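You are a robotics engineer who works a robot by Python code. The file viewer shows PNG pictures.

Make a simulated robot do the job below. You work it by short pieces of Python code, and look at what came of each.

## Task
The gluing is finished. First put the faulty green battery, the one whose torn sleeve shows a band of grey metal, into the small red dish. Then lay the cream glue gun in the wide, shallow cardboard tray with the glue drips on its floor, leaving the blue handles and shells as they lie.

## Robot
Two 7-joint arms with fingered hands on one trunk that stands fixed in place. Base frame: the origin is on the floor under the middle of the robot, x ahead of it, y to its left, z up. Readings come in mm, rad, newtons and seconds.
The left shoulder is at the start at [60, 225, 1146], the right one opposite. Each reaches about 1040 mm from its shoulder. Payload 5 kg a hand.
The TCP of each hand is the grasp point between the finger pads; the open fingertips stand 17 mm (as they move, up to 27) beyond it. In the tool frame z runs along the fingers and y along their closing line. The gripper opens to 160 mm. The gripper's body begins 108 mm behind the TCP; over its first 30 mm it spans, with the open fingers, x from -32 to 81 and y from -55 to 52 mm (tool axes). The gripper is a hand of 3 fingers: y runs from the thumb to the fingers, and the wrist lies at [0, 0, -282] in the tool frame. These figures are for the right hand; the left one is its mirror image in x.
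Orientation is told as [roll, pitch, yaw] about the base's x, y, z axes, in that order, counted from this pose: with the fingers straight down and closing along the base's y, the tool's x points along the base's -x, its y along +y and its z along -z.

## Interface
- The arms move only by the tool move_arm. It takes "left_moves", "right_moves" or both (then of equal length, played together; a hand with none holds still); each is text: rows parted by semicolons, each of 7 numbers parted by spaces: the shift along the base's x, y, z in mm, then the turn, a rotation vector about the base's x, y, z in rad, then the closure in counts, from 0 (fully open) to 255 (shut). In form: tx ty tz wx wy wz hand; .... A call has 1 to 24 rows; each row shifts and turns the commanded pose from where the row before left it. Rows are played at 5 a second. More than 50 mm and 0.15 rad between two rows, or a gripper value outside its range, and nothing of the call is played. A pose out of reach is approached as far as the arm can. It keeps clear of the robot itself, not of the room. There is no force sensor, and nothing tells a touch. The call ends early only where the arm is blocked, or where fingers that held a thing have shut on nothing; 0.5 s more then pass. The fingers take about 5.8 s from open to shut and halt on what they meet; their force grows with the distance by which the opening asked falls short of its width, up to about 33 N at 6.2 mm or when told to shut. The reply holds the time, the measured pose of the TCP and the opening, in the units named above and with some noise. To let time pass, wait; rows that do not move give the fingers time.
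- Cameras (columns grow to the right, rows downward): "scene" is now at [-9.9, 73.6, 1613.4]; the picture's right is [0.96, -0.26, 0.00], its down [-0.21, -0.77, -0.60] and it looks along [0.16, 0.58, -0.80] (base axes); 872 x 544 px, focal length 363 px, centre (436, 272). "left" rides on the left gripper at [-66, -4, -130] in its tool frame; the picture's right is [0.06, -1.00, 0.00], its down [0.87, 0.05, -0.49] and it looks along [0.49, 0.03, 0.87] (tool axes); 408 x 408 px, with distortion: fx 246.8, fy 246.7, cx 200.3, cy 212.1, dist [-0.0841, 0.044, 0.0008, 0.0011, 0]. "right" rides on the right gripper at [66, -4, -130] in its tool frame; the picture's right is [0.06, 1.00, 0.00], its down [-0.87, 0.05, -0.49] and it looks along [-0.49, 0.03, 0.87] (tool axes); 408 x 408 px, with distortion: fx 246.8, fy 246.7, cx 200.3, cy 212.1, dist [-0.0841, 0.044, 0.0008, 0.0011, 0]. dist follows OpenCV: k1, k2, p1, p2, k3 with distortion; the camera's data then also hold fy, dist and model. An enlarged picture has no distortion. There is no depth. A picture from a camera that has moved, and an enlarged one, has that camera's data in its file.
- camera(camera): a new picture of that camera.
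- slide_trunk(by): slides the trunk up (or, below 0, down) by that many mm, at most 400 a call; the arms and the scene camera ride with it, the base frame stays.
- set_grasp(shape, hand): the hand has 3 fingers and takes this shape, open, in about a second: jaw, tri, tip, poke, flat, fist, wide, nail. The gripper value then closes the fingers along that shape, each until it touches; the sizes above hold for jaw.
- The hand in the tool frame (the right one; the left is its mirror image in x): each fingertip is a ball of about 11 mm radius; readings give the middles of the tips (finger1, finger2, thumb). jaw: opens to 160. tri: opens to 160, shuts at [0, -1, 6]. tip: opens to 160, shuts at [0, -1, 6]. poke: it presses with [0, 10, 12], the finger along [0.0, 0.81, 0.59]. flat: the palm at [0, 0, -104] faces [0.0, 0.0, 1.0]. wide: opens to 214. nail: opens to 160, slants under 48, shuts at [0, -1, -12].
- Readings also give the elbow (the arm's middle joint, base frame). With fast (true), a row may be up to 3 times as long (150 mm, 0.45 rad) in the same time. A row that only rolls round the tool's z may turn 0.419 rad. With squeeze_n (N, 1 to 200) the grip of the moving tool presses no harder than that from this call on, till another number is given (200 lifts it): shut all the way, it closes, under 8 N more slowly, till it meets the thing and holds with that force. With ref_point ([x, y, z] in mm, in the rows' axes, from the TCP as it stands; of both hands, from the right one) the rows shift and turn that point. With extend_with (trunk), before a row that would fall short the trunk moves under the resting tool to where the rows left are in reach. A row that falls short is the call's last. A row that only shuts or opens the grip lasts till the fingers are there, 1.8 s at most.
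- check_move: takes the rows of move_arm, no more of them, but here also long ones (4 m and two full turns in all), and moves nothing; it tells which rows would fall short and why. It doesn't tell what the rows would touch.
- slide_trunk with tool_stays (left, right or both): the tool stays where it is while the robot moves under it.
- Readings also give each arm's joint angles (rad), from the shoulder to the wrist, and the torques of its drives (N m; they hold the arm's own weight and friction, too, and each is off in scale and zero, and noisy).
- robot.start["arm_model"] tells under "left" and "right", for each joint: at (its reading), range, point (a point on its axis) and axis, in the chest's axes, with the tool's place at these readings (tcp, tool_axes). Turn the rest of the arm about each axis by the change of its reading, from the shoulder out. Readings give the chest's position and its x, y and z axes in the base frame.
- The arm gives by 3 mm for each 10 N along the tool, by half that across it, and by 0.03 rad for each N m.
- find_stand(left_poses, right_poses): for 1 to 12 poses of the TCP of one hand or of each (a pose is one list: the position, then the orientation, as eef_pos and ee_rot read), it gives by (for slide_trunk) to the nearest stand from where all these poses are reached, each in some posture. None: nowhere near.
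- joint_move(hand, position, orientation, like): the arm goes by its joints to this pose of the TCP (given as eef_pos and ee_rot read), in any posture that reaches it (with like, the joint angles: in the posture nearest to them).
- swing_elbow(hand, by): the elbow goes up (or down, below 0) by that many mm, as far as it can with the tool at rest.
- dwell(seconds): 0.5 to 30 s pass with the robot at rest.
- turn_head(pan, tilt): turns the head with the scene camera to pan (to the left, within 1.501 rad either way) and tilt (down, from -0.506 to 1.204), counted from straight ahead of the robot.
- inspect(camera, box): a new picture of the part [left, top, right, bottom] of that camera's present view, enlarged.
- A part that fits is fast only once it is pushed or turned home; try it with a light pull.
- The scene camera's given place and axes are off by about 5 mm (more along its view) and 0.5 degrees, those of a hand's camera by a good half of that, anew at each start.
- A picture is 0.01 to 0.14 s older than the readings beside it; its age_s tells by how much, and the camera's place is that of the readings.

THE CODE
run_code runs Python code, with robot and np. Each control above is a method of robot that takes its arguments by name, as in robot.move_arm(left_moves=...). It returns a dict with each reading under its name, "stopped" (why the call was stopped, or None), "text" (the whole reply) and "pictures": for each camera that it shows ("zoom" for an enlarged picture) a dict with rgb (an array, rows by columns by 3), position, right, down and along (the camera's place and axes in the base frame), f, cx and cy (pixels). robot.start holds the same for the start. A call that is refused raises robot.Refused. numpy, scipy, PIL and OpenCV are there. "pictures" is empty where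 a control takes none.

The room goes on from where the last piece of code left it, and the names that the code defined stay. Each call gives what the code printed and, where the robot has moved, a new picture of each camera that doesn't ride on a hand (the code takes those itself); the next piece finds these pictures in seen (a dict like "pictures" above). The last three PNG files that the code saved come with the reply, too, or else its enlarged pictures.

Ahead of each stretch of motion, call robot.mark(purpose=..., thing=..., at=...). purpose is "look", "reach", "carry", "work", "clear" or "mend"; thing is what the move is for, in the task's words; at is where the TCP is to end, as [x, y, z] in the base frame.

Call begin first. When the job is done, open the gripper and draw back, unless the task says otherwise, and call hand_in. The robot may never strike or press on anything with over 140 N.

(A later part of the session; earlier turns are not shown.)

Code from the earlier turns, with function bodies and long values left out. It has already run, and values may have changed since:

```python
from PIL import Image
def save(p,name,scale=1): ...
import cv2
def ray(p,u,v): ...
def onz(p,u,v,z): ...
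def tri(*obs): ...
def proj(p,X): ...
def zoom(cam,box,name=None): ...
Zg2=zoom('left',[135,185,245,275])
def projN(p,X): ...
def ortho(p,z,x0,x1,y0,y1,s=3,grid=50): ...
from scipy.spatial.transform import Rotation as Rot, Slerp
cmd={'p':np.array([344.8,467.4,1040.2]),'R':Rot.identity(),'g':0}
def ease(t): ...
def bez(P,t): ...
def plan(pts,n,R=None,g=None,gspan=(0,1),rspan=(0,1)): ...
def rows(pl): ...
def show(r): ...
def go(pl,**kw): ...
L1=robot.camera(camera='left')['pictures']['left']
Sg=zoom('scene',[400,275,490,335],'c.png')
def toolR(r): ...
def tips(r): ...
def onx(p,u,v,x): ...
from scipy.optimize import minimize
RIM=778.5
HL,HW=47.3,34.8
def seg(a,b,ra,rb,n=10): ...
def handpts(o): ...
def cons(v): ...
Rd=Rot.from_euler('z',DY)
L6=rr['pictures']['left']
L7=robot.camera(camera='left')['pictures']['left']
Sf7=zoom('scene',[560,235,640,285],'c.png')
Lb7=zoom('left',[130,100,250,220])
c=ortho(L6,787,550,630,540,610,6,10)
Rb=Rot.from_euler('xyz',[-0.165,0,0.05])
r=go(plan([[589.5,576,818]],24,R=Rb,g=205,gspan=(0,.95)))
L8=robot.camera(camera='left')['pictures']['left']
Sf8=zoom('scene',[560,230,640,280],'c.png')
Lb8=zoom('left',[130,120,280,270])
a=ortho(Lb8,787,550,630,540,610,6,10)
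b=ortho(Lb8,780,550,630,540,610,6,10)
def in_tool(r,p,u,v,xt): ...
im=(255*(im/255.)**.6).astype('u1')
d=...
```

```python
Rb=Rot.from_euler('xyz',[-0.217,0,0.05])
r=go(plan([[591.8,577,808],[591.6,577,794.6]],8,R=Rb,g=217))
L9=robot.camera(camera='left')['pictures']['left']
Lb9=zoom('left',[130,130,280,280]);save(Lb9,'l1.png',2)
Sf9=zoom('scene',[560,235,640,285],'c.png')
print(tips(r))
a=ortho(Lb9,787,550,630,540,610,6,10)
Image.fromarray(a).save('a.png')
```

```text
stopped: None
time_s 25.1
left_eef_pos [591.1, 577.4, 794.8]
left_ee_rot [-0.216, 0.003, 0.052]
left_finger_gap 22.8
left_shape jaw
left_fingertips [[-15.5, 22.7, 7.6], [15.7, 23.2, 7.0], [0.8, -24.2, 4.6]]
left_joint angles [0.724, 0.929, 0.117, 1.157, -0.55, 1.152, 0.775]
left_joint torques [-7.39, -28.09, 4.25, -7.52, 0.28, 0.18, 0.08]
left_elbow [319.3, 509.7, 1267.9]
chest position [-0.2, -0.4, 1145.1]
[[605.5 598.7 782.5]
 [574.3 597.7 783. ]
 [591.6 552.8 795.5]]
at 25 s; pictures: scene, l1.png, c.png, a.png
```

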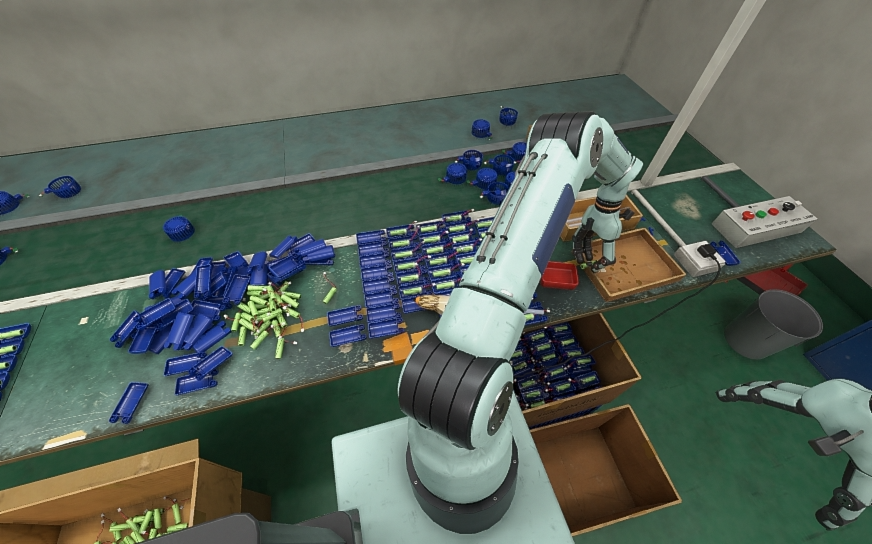

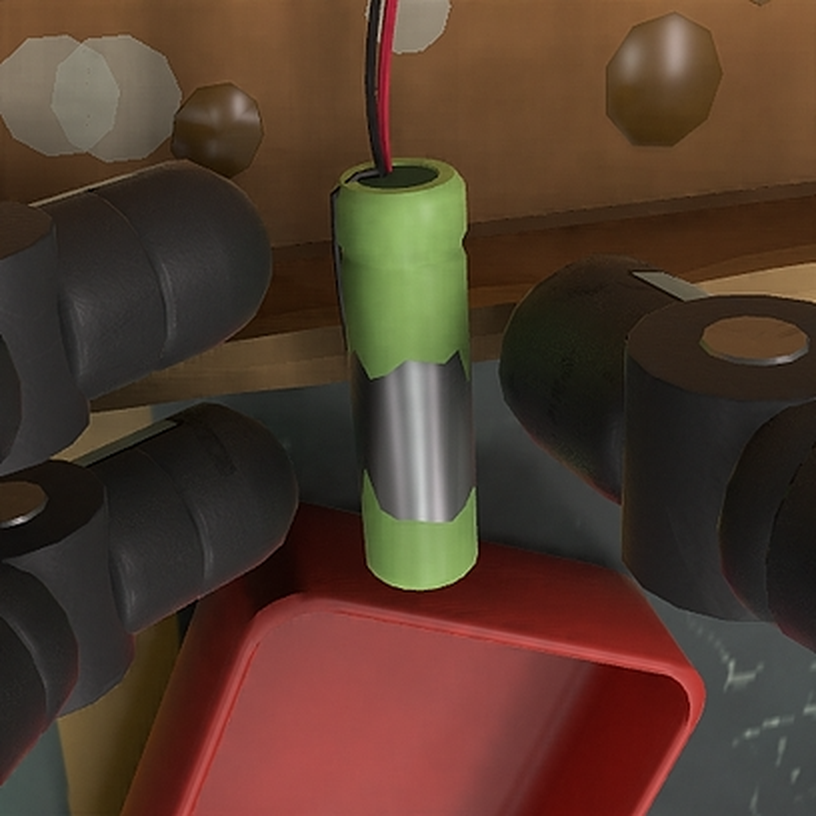

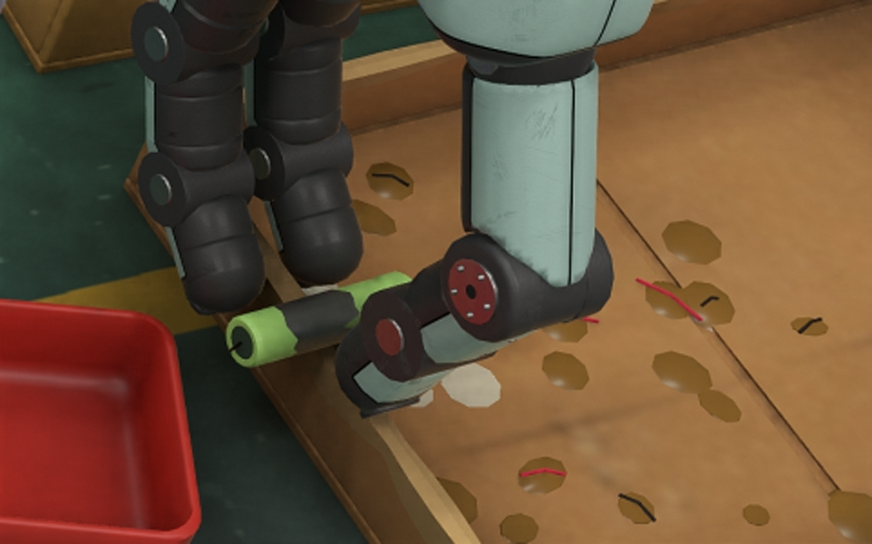

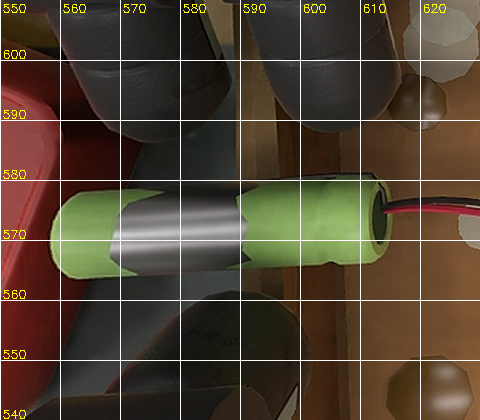

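```python
p=cmd['p']+[0,-1.8,0]
r=go([(p,cmd['R'],217),(p,cmd['R'],255)],squeeze_n=7)
L10=robot.camera(camera='left')['pictures']['left']
Lb10=zoom('left',[130,130,280,280]);save(Lb10,'l1.png',2)
Sf10=zoom('scene',[560,235,640,285],'c.png')
print(tips(r));save(L10,'a.png',2)
```

```text
stopped: None
time_s 26.5
left_eef_pos [591.4, 574.5, 797.5]
left_ee_rot [-0.218, 0.002, 0.053]
left_finger_gap 8.8
left_shape jaw
left_fingertips [[-15.2, 14.3, 5.9], [15.8, 14.3, 5.8], [0.2, -18.0, 5.0]]
left_joint angles [0.74, 0.925, 0.154, 1.164, -0.583, 1.155, 0.794]
left_joint torques [-6.44, -26.05, 4.07, -6.84, 0.0, -0.04, 0.07]
left_elbow [319.3, 511.0, 1264.3]
chest position [0.6, -0.7, 1143.2]
[[605.9 588.  788.6]
 [574.9 586.4 788.8]
 [592.2 555.9 796.5]]
at 27 s; pictures: scene, l1.png, c.png, a.png
```

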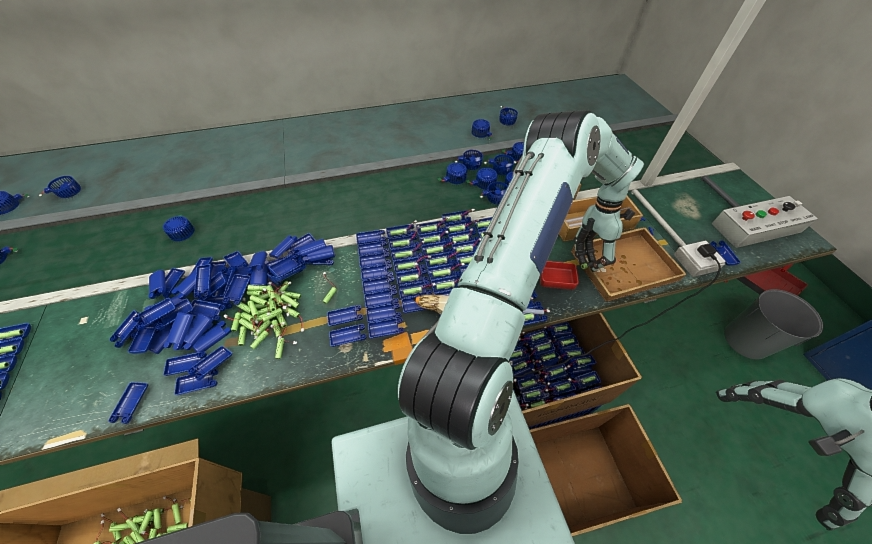

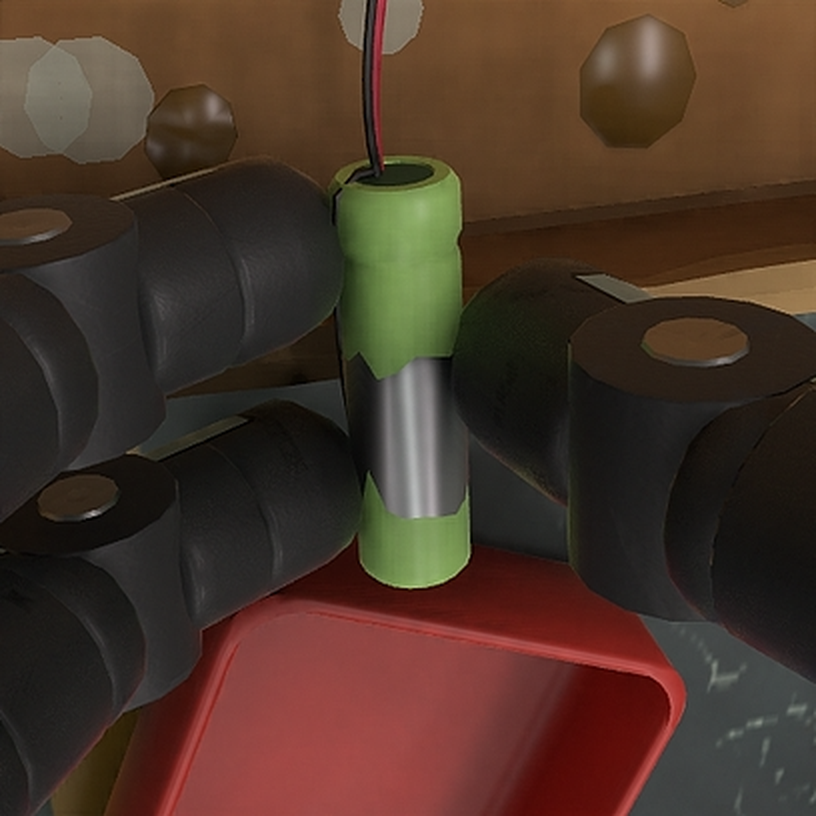

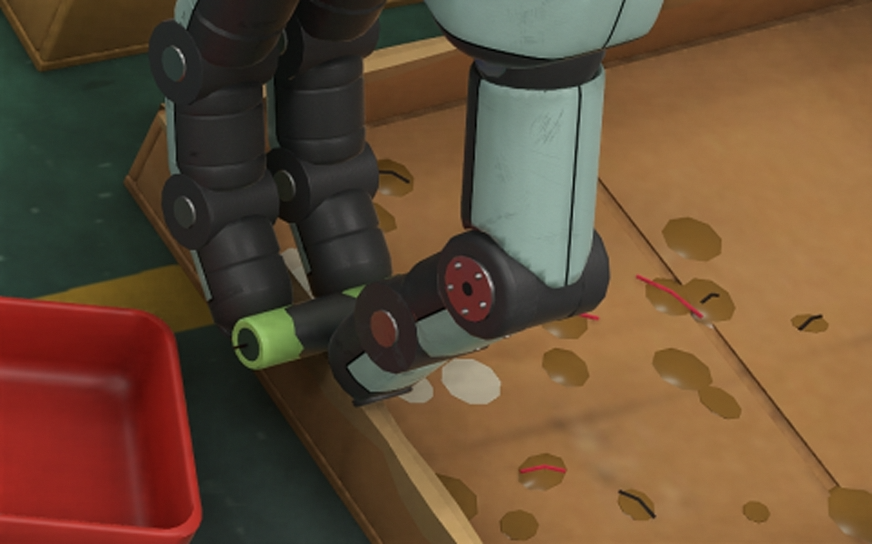

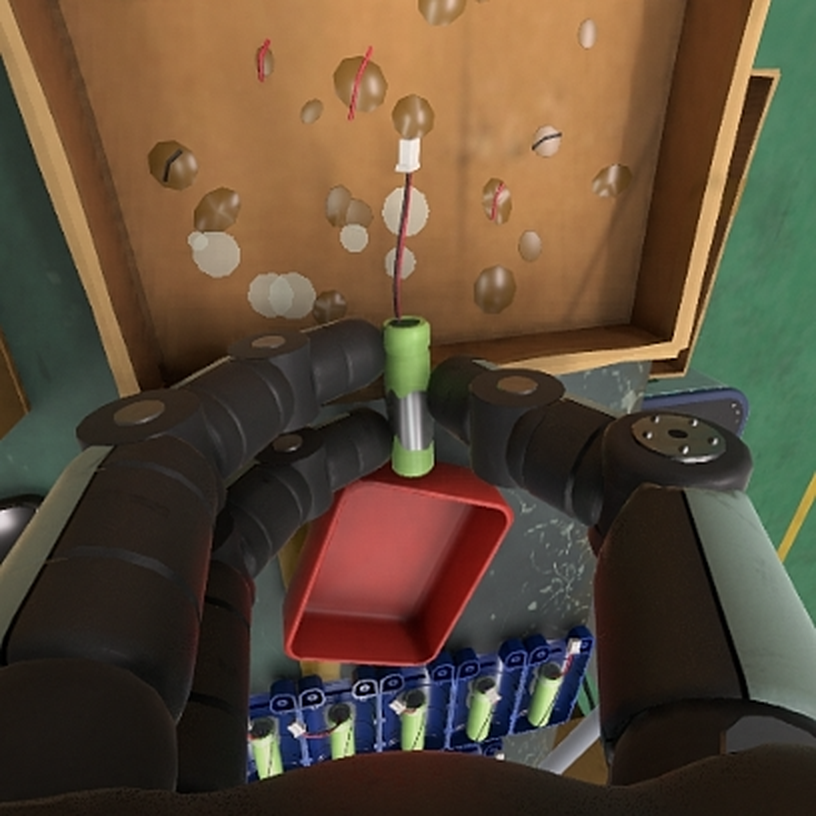

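```python
print('thumb',in_tool(r,L10,516/2,385/2,-13),in_tool(r,L10,678/2,434/2,-14))
print('finger',in_tool(r,L10,267/2,342/2,-27.5),in_tool(r,L10,138/2,411/2,-27.5))
def in_tool_z(r,p,u,v,zt):
    o,d=ray(p,u,v);R=toolR(r);o=R.T@(o-np.array(r['left_eef_pos']));d=R.T@d
    return o+d*(zt-o[2])/d[2]
print(in_tool_z(r,L10,409/2,140/2,8),in_tool_z(r,L10,406/2,323/2,7.5),in_tool_z(r,L10,413/2,463/2,7.5))
def handpts(o):
    S=seg((0,-18-o,-5),(0,-28-o,17),11.5,13)+seg((0,-28-o,17),(0,-55-o*.7,47),13,14)
    for x in (-15.3,15.3): S+=seg((x,14.3+o,-6),(x,34+o,14),11,12)+seg((x,34+o,14),(x,51+o*.7,49),12,13)
    return np.array([s[0] for s in S]),np.array([s[1] for s in S])
HP,HR=handpts(5)
def cons(v):
    R=Rot.from_euler('xyz',v[3:]);P=R.apply(HP)+v[:3]
    m=np.maximum(np.abs(P[:,0])-HL-1,np.abs(P[:,1])-HW-1)
    d=np.hypot(m,np.maximum(P[:,2]-RIM+1,0))-HR-1-1
    B=R.apply([[-28.5,-9,-7.5],[-28.5,5,-7.5],[69,-1,-8],[69,-7,-8]])+v[:3]
    N=R.apply([[0,-29,-19],[22,19,-21],[-22,19,-21]])+v[:3]
    return np.r_[d,HL-2-np.abs(B[:,0]),HW-4-np.abs(B[:,1]),B[:2,2]-7-754,N[:,2]-754.5]
sols=[]
for y0 in (-.5,.5):
  for lim in (0.001,.25):
    s=minimize(lambda v:v[2],[-16,-y0*20,790,0,0,y0],constraints={'type':'ineq','fun':cons},bounds=[(None,None)]*3+[(-lim,lim),(-.001,.001),(-1,0) if y0<0 else (0,1)],method='SLSQP')
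    print(y0,lim,s.success,np.round(s.x[:3],1),[round(float(q),2) for q in s.x[3:]]);sols.append(s.x)
a=ortho(L10,778.5,420,570,510,650,3,20);b=ortho(L7,778.5,420,570,510,650,3,20)
Image.fromarray(np.hstack([a,b])).save('b.png')
```

```text
thumb [-13.  -28.7 -17.7] [-14.  -55.4 -46.4]
finger [-27.5  31.8 -15.9] [-27.5  48.3 -49.8]
[-69.   -5.4   8. ] [-22.5  -2.    7.5] [25.7 -1.6  7.5]
-0.5 0.001 True [-15.8   6.6 795.4] [0.0, 0.0, -0.47]
-0.5 0.25 True [-16.8   4.6 789.9] [0.25, 0.0, -0.47]
0.5 0.001 True [-15.6  -7.3 792.7] [0.0, 0.0, 0.6]
0.5 0.25 True [-17.5  -3.5 790.7] [0.17, 0.0, 0.52]
at 27 s; pictures: b.png
```

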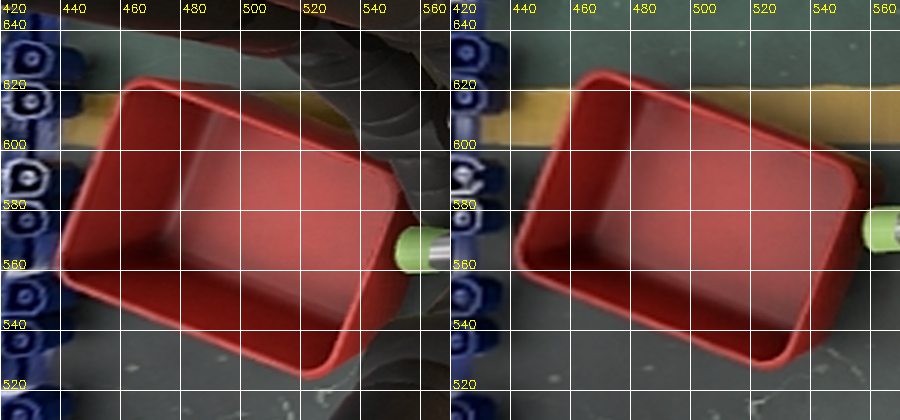

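```python
DC=np.array([496.5,574.5])
def handpts(o):
    S=seg((0,-18-o,-5),(0,-28.7-o,17.7),11.3,12.5)+seg((0,-28.7-o,17.7),(0,-55-o*.7,47),12.5,14)
    for x in (-15.3,15.3): S+=seg((x,14.3+o,-6),(x,32+o,16),10.7,11.5)+seg((x,32+o,16),(x,48+o*.7,49),11.5,13)
    return np.array([s[0] for s in S]),np.array([s[1] for s in S])
HP,HR=handpts(4)
def cons(v):
    R=Rot.from_euler('xyz',v[3:]);P=R.apply(HP)+v[:3]
    m=np.maximum(np.abs(P[:,0])-HL-1,np.abs(P[:,1])-HW-1)
    d=np.hypot(np.minimum(m,0),np.maximum(P[:,2]-RIM+1,0))-HR-1-.3
    B=R.apply([[-27,-9,-7.5],[-27,5,-7.5],[69,-2.5,-8],[69,-8,-8]])+v[:3]
    N=R.apply([[0,-29,-19],[22,19,-21],[-22,19,-21]])+v[:3]
    return np.r_[d,HL-1.5-np.abs(B[:,0]),HW-3-np.abs(B[:,1]),B[:,2]-7-754,N[:,2]-754.5]
obj=lambda v:v[2]+Rot.from_euler('xyz',v[3:]).apply([-2,-2,-7.5])[2]
rng=np.random.default_rng(0);best={}
for y0 in (-.45,.45):
  for lim in (0.001,.15,.3):
    res=[]
    for k in range(12):
        s=minimize(obj,[-16+rng.normal()*2,-y0*12+rng.normal()*3,792,.1+rng.normal()*.05,0,y0+rng.normal()*.1],constraints={'type':'ineq','fun':cons},bounds=[(None,None)]*3+[(-.25,.25),(-lim,lim),(-1,0) if y0<0 else (0,1)],method='SLSQP')
        if cons(s.x).min()>-.05: res.append((s.fun,s.x))
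    f,x=min(res,key=lambda t:t[0]);best[y0,lim]=x
    print(y0,lim,round(f-7-752.5,1),np.round(x[:3],1),[round(float(q),2) for q in x[3:]])
```

```text
-0.45 0.001 16.4 [-17.8   0.1 783.6] [0.13, 0.0, -0.38]
-0.45 0.15 15.5 [-15.6   0.1 782.3] [0.08, 0.15, -0.38]
-0.45 0.3 15.4 [-16.6   0.1 782. ] [0.07, 0.18, -0.39]
0.45 0.001 20.0 [-17.1  -1.8 787.3] [0.25, 0.0, 0.52]
0.45 0.15 17.2 [-15.3  -0.7 784.1] [0.19, 0.15, 0.52]
0.45 0.3 17.0 [-14.2  -2.1 783.7] [0.13, 0.17, 0.56]
at 27 s; pictures: none, as the robot has not moved
```

```python
for n,a,b in [('screw1',(320,461),(461,341)),('screw2',(303,288),(639,299)),('labelTL',(230,466),(440,273)),('labelTR',(272,346),(577,286)),('labelBR',(321,360),(574,326)),('labelBL',(277,480),(434,312))]:
    print(n,tri((Zg2,a[0]/2,a[1]/2),(Sg,*b)))
a=ortho(Zg2,790,60,270,390,610,3.5,20);b=ortho(Sg,790,60,270,390,610,3.5,20)
Image.fromarray(np.hstack([a,b])).save('b.png')
```

```text
screw1 (array([146.2, 524.4, 794.5]), [3.254817936952382, 3.2548179369523758])
screw2 (array([198.9, 522.4, 798.3]), [3.1579408084022593, 3.157940808402072])
labelTL (array([146.5, 547.3, 795.1]), [3.348655944962255, 3.3486559449622275])
labelTR (array([183. , 531.6, 797.6]), [3.0315715561354364, 3.031571556135543])
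labelBR (array([178.2, 519.9, 797.1]), [2.595520152638085, 2.5955201526379863])
labelBL (array([141.3, 535.7, 794.6]), [3.062188294506627, 3.0621882945067176])
at 27 s; pictures: b.png
```

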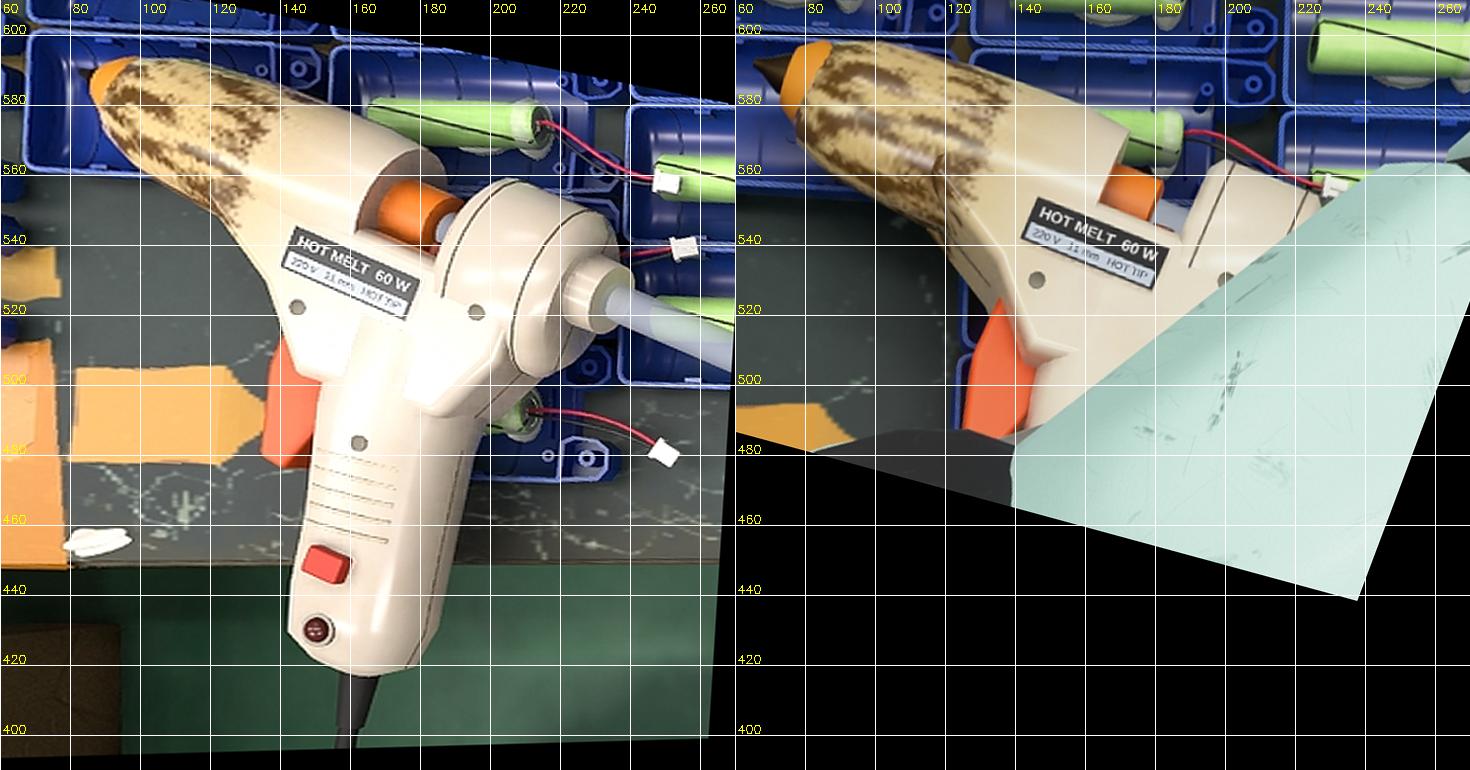

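```python
x=best[-.45,0.001]
Rrel=Rd*Rot.from_euler('xyz',x[3:]);prel=Rd.apply([x[0],x[1],0])+[*DC,x[2]]
print(prel,list(Rrel.as_euler('xyz')))
robot.mark(purpose='carry',thing='faulty green battery',at=[float(round(v)) for v in prel])
h=np.array([prel[0],prel[1],796.])
pl=plan([cmd['p']+[0,0,45],[h[0]+5,h[1],830],h],15,R=Rrel,rspan=(.2,.95))
print(np.array([q[0] for q in pl]))
print(robot.check_move(left_moves=rows(pl))['text'])
r=go(pl)
L11=robot.camera(camera='left')['pictures']['left']; save(L11,'l1.png',2)
Sf11=zoom('scene',[515,245,605,301],'c.png')
```

```text
[480.  581.  783.6] [np.float64(0.12979778134101216), np.float64(0.000999999167255572), np.float64(-0.7488746050266448)]
[[591.6 575.2 796.1]
 [590.9 575.2 800.5]
 [588.2 575.4 807.2]
 [581.8 575.7 814.3]
 [571.7 576.3 820. ]
 [559.  577.  823.5]
 [545.  577.7 825. ]
 [530.6 578.5 824.4]
 [516.7 579.2 822.2]
 [504.2 579.9 818.4]
 [493.7 580.4 813.3]
 [486.1 580.8 807.4]
 [481.8 581.  801.6]
 [480.3 581.  797.5]
 [480.  581.  796. ]]
every row is in reach
left fingertips at the last pose, as now bent (base frame): [[500.0, 581.0, 793.0], [479.0, 602.0, 793.0], [468.0, 568.0, 789.0]]
stopped: None
time_s 29.7
left_eef_pos [478.8, 580.4, 795.8]
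left_ee_rot [0.128, 0.005, -0.744]
left_finger_gap 8.1
left_shape jaw
left_fingertips [[-14.6, 14.5, 7.6], [15.8, 14.3, 5.8], [0.3, -17.0, 5.2]]
left_joint angles [0.71, 0.628, 0.017, 1.848, -0.913, 0.482, 0.682]
left_joint torques [-6.03, -22.61, 4.03, -5.13, -0.01, -0.24, 0.06]
left_elbow [263.2, 493.3, 1368.8]
chest position [0.7, -0.4, 1143.2]
at 30 s; pictures: scene, l1.png, c.png
```

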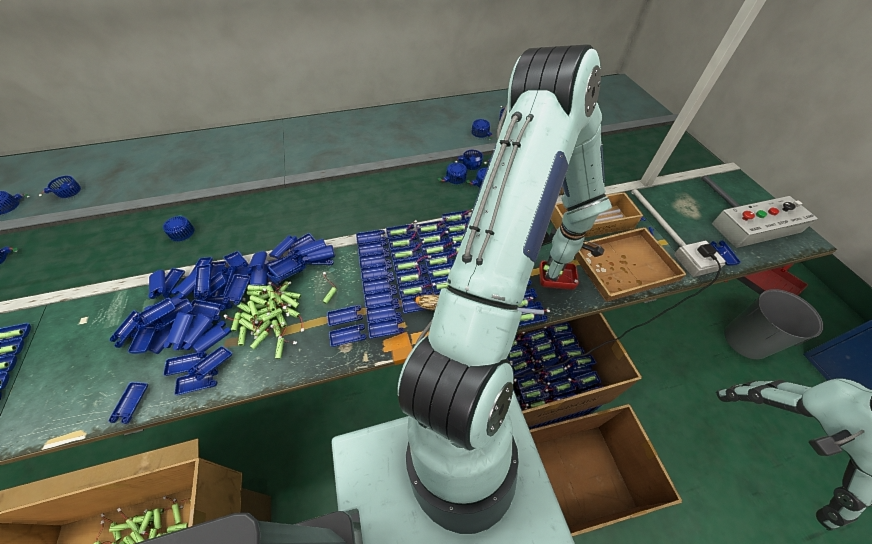

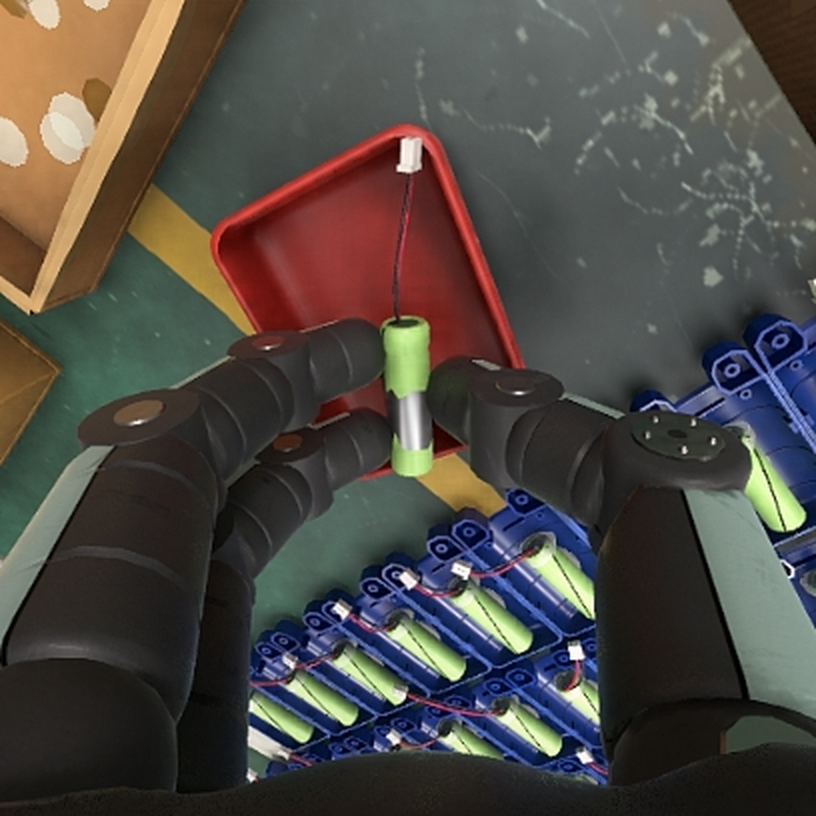

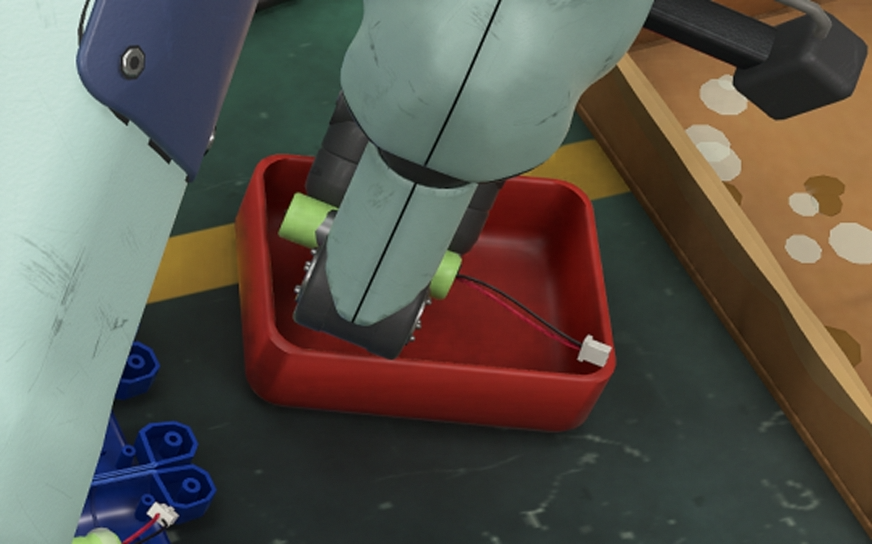

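```python
a=ortho(L11,778.5,420,570,510,650,5,0)
R=toolR(r);t=np.array(r['left_eef_pos'])
def px(P): return (int((P[0]-420)*5),int((650-P[1])*5))
for q in [[27,-9,7.5],[27,5,7.5],[-69,-2.5,8],[-69,-8,8]]:
    cv2.circle(a,px(t+R@q),3,(255,255,0),-1)
C=[Rd.apply([sx*HL,sy*HW,0])+[*DC,0] for sx,sy in [(1,1),(1,-1),(-1,-1),(-1,1)]]
cv2.polylines(a,[np.array([px(c) for c in C])],True,(0,255,255),1)
for q in tips(r): cv2.circle(a,px(q),55,(255,255,255),1)
Image.fromarray(a).save('a.png')
```

```text
at 30 s; pictures: a.png
```

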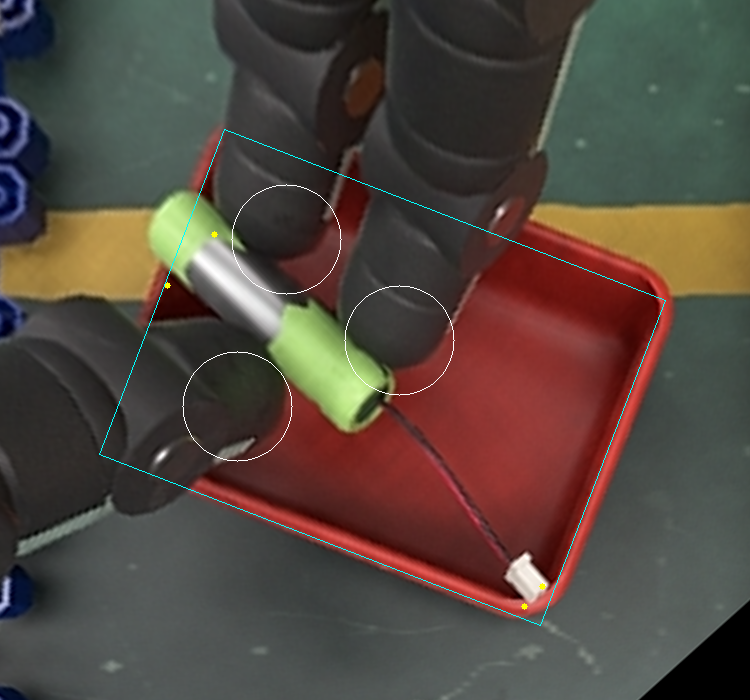

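```python
r=go(plan([[482,582.5,791],[482,582.5,783]],5))
L12=robot.camera(camera='left')['pictures']['left']; save(L12,'a.png',2)
assert not r['stopped']
robot.mark(purpose='clear',thing='faulty green battery',at=[482,582,783])
r=go([(cmd['p'],cmd['R'],228),(cmd['p'],cmd['R'],228)])
L13=robot.camera(camera='left')['pictures']['left']; save(L13,'l1.png',2)
Sf13=zoom('scene',[515,245,605,301],'c.png')
```

```text
stopped: None
time_s 31.0
left_eef_pos [479.5, 582.3, 783.3]
left_ee_rot [0.128, 0.005, -0.742]
left_finger_gap 8.1
left_shape jaw
left_fingertips [[-14.6, 14.5, 7.6], [15.8, 14.3, 5.8], [0.3, -17.0, 5.2]]
left_joint angles [0.707, 0.656, 0.003, 1.836, -0.916, 0.461, 0.698]
left_joint torques [-5.96, -22.98, 3.46, -5.22, -0.06, -0.16, 0.11]
left_elbow [268.4, 491.1, 1358.3]
chest position [0.7, -0.5, 1143.1]
stopped: None
time_s 32.6
left_eef_pos [480.5, 582.0, 785.1]
left_ee_rot [0.128, 0.005, -0.743]
left_finger_gap 17.9
left_shape jaw
left_fingertips [[-15.0, 18.9, 6.5], [14.7, 18.2, 4.8], [0.0, -20.9, 4.5]]
left_joint angles [0.707, 0.654, 0.005, 1.834, -0.916, 0.463, 0.696]
left_joint torques [-5.12, -22.13, 3.45, -4.29, -0.02, -0.05, 0.04]
left_elbow [271.9, 494.5, 1360.0]
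chest position [0.6, -0.6, 1143.2]
at 33 s; pictures: scene, a.png, l1.png, c.png
```

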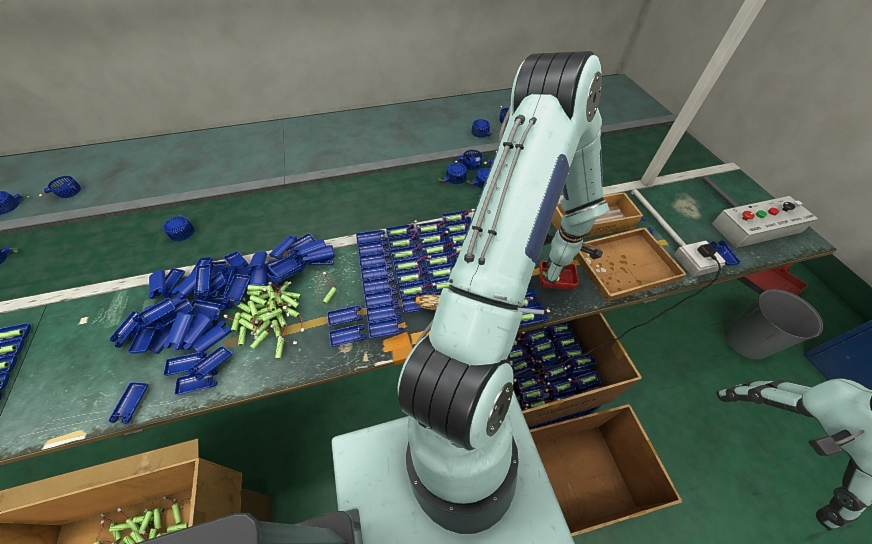

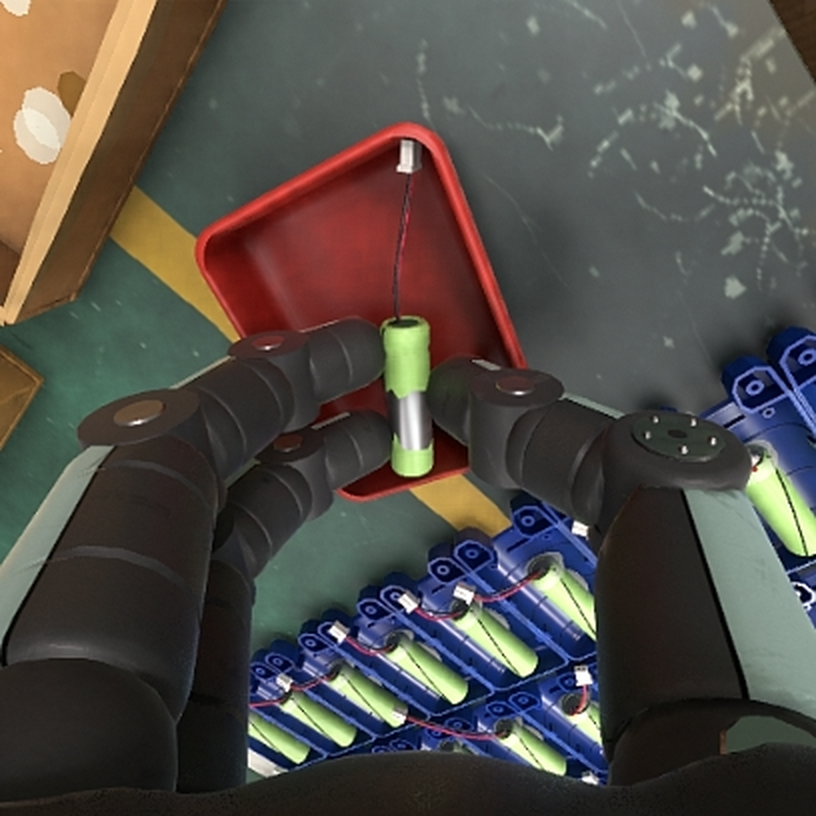

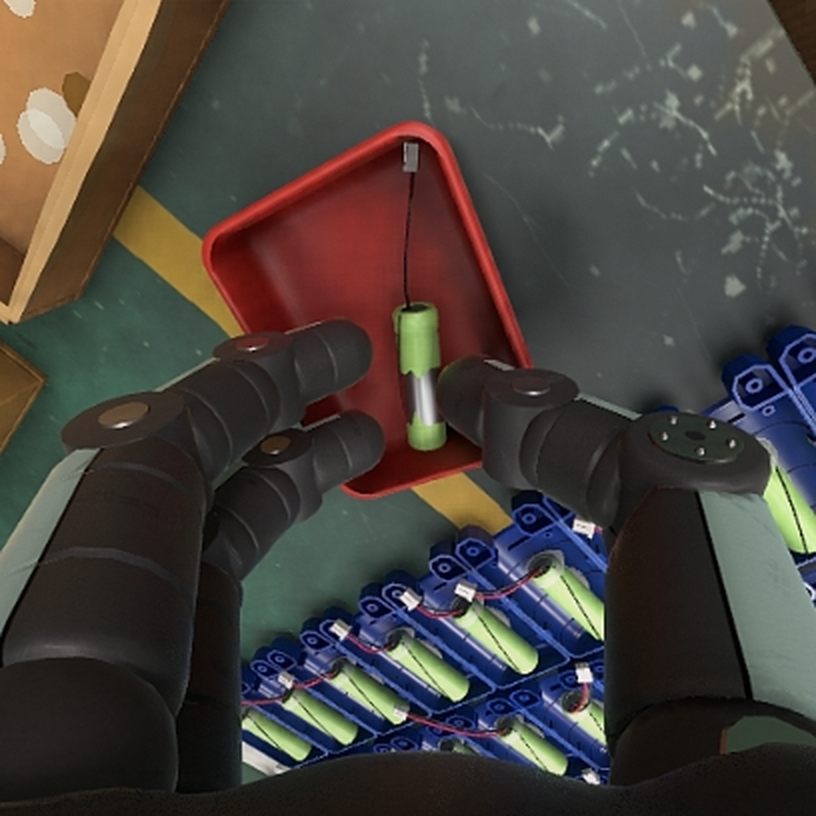

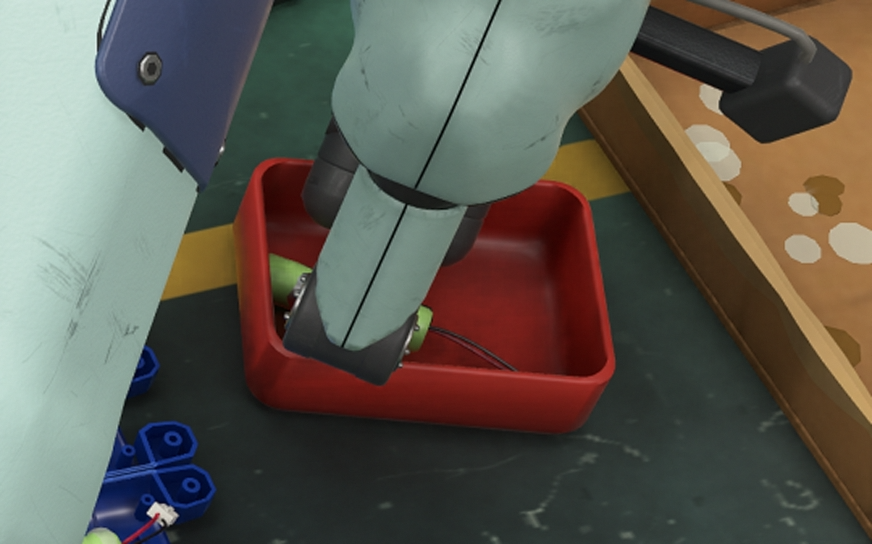

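```python
def chk(poses):
    pl=[(np.array(p[:3],float),Rot.from_euler('xyz',p[3:]) if len(p)==6 else p[3],cmd['g']) for p in poses]
    return robot.check_move(left_moves=rows(pl))['text'].split('\nleft fingertips')[0]
up=[482,582,840,.13,0,-.75]
for yaw in (-1.73,1.41):
  for z in (870,840,820,790):
    print(yaw,z,chk([up,[165,460,z,0,0,yaw]]))
for tilt in (.1,.2,.3):
  for z in (870,830,790):
    R=Rot.from_euler('x',-tilt)*Rot.from_euler('z',-1.73)
    print('tilt',tilt,z,chk([up,[165,460,z,R]]))
```

```text
-1.73 870 left hand would fall short: row 2 (row 2: joint 4 at its end (1 is at the shoulder); short by 55.0 mm and 0.157 rad; the last pose is in reach with the trunk moved by -150.0 mm; with extend_with the robot looks for a place from which the rows are in reach)
-1.73 840 left hand would fall short: row 2 (row 2: joint 4 at its end (1 is at the shoulder); short by 54.0 mm and 0.157 rad; the last pose is in reach with the trunk moved by -200.0 mm; with extend_with the robot looks for a place from which the rows are in reach)
-1.73 820 left hand would fall short: row 2 (row 2: joint 4 at its end (1 is at the shoulder); short by 49.0 mm and 0.14 rad; the last pose is in reach with the trunk moved by -200.0 mm; with extend_with the robot looks for a place from which the rows are in reach)
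-1.73 790 left hand would fall short: row 2 (row 2: joint 4 at its end (1 is at the shoulder); short by 43.0 mm and 0.122 rad; the last pose is in reach with the trunk moved by -250.0 mm; with extend_with the robot looks for a place from which the rows are in reach)
1.41 870 left hand would fall short: row 2 (row 2: joint 4 at its end (1 is at the shoulder); short by 54.0 mm and 0.349 rad; the last pose is in reach with the trunk moved by -150.0 mm; with extend_with the robot looks for a place from which the rows are in reach)
1.41 840 left hand would fall short: row 2 (row 2: joint 4 at its end (1 is at the shoulder); short by 53.0 mm and 0.349 rad; the last pose is in reach with the trunk moved by -200.0 mm; with extend_with the robot looks for a place from which the rows are in reach)
1.41 820 left hand would fall short: row 2 (row 2: joint 4 at its end (1 is at the shoulder); short by 51.0 mm and 0.332 rad; the last pose is in reach with the trunk moved by -200.0 mm; with extend_with the robot looks for a place from which the rows are in reach)
1.41 790 left hand would fall short: row 2 (row 2: joint 4 at its end (1 is at the shoulder); short by 44.0 mm and 0.262 rad; the last pose is in reach with the trunk moved by -250.0 mm; with extend_with the robot looks for a place from which the rows are in reach)
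tilt 0.1 870 left hand would fall short: row 2 (row 2: joint 4 at its end (1 is at the shoulder); short by 19.0 mm and 0.052 rad; the last pose is in reach with the trunk moved by -100.0 mm; with extend_with the robot looks for a place from which the rows are in reach)
tilt 0.1 830 left hand would fall short: row 2 (row 2: joint 4 at its end (1 is at the shoulder); short by 13.0 mm and 0.035 rad; the last pose is in reach with the trunk moved by 50.0 mm; with extend_with the robot looks for a place from which the rows are in reach)
tilt 0.1 790 every row is in reach
tilt 0.2 870 every row is in reach
tilt 0.2 830 every row is in reach
tilt 0.2 790 every row is in reach
tilt 0.3 870 every row is in reach
tilt 0.3 830 every row is in reach
tilt 0.3 790 every row is in reach
at 33 s; pictures: scene
```

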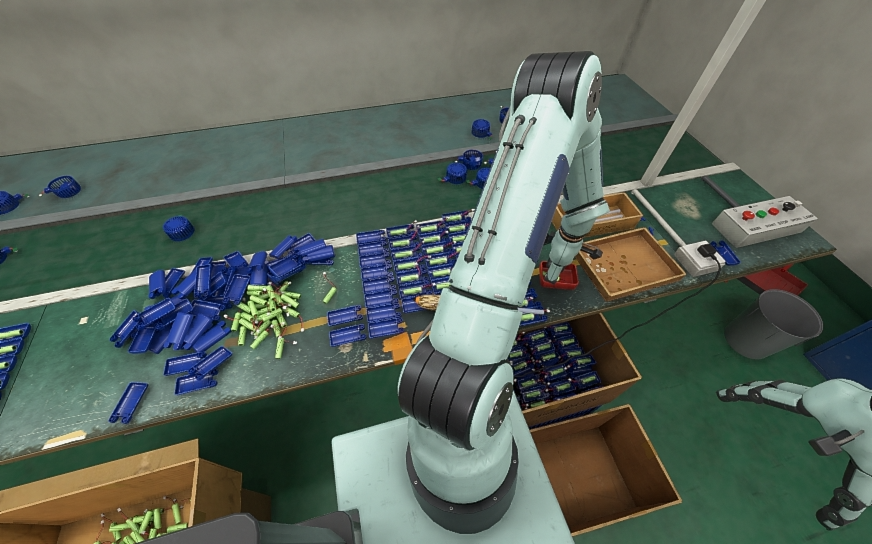

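```python
Rg=Rot.from_euler('xyz',[0,-0.16,-1.72])
print(Rg.apply([0,0,282]))
print(chk([up,[166,456,850,Rg],[166,456,786,Rg]]))
Rp=Rot.from_euler('z',0.4)*Rg
print(chk([up,[166,456,850,Rg],[166,456,786,Rg],[166,456,850,Rg],[450,450,870,Rp],[750,515,860,Rp],[750,515,770,Rp]]))
pl=plan([[482,582,900],[400,560,900],[190,465,890],[166,456,848]],24,R=Rg,g=145,gspan=(.25,.9),rspan=(.12,1))
print(np.array([q[0] for q in pl[:8]]))
t=robot.check_move(left_moves=rows(pl))['text'];print(t)
assert t.startswith('every')
robot.mark(purpose='reach',thing='cream glue gun',at=[166,456,787])
r=go(pl)
L14=robot.camera(camera='left')['pictures']['left']; save(L14,'l1.png',2)
```

```text
[  6.7  44.4 278.4]
every row is in reach
every row is in reach
[[482.  582.5 784.7]
 [481.9 582.4 790. ]
 [481.4 582.3 798.5]
 [479.9 581.8 810.3]
 [476.5 580.7 824.6]
 [469.5 578.4 840.6]
 [457.3 574.2 856. ]
 [440.1 568.  868.5]]
every row is in reach
left fingertips at the last pose, as now bent (base frame): [[182.0, 437.0, 844.0], [185.0, 466.0, 841.0], [144.0, 458.0, 844.0]]
stopped: None
time_s 37.7
left_eef_pos [165.9, 456.1, 848.8]
left_ee_rot [-0.002, -0.159, -1.716]
left_finger_gap 68.2
left_shape jaw
left_fingertips [[-14.2, 44.7, 5.7], [15.2, 44.7, 6.5], [0.0, -46.1, 5.5]]
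left_joint angles [1.466, 0.197, 0.314, 2.552, -0.681, 0.325, -0.819]
left_joint torques [-1.3, -14.15, 1.88, -1.51, 0.07, 0.23, 0.06]
left_elbow [85.2, 464.5, 1470.8]
chest position [0.3, -0.4, 1144.9]
at 38 s; pictures: scene, l1.png
```

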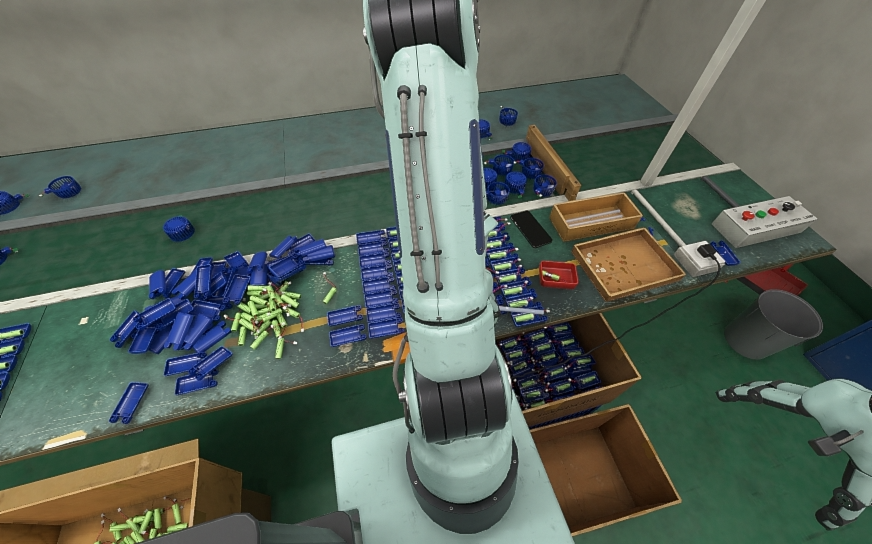

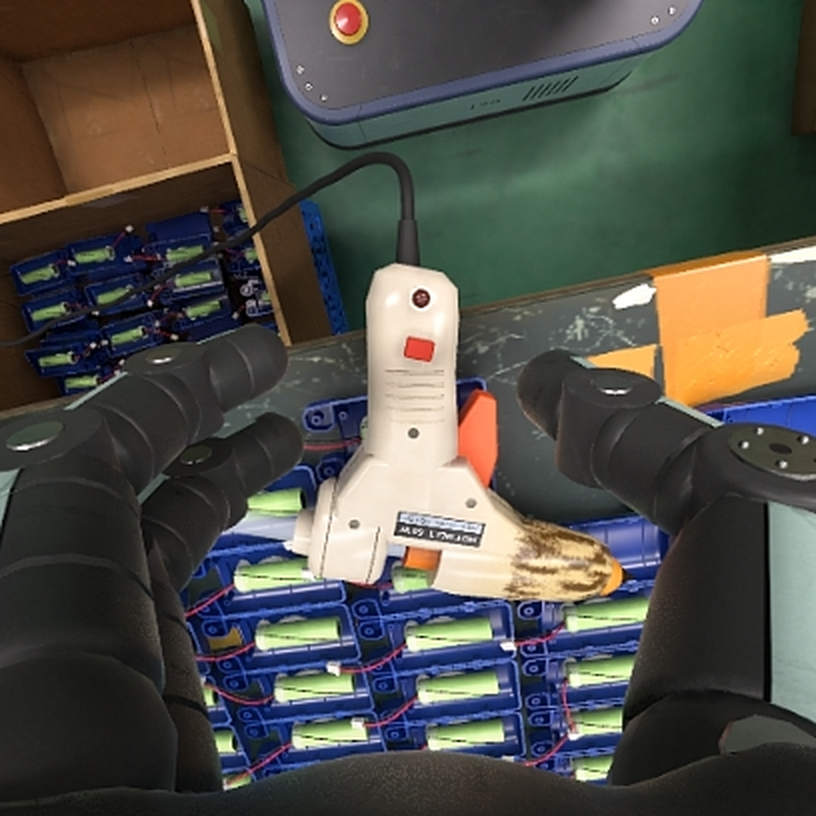

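```python
r14=r
St=zoom('scene',[530,215,730,340],'c.png')
Lg=zoom('left',[130,110,320,300]);save(Lg,'a.png',2)
for n,a,b in [('screw1',(320,461),(471,503)),('screw2',(303,288),(354,524)),('screw3',(466,396),(413,433)),('led',(681,424),(421,297)),('switch',(604,421),(419,349))]:
    print(n,tri((Zg2,a[0]/2,a[1]/2),(L14,b[0]/2,b[1]/2)))
a=ortho(L14,784,60,270,380,610,3.5,20);b=ortho(L14,767,60,270,380,610,3.5,20)
Image.fromarray(np.hstack([a,b])).save('b.png')
```

```text
screw1 (array([149.4, 522.3, 797.9]), [1.6805196139865939, 1.68051961398665])
screw2 (array([201.2, 520.6, 800.8]), [1.6549776751414946, 1.654977675141383])
screw3 (array([167.5, 484.6, 798.9]), [1.6408454966116988, 1.640845496611918])
led (array([153.4, 432. , 794.5]), [1.6048469349551715, 1.6048469349552505])
switch (array([158.1, 451. , 798.5]), [1.4425091715680303, 1.4425091715678826])
at 38 s; pictures: c.png, a.png, b.png
```

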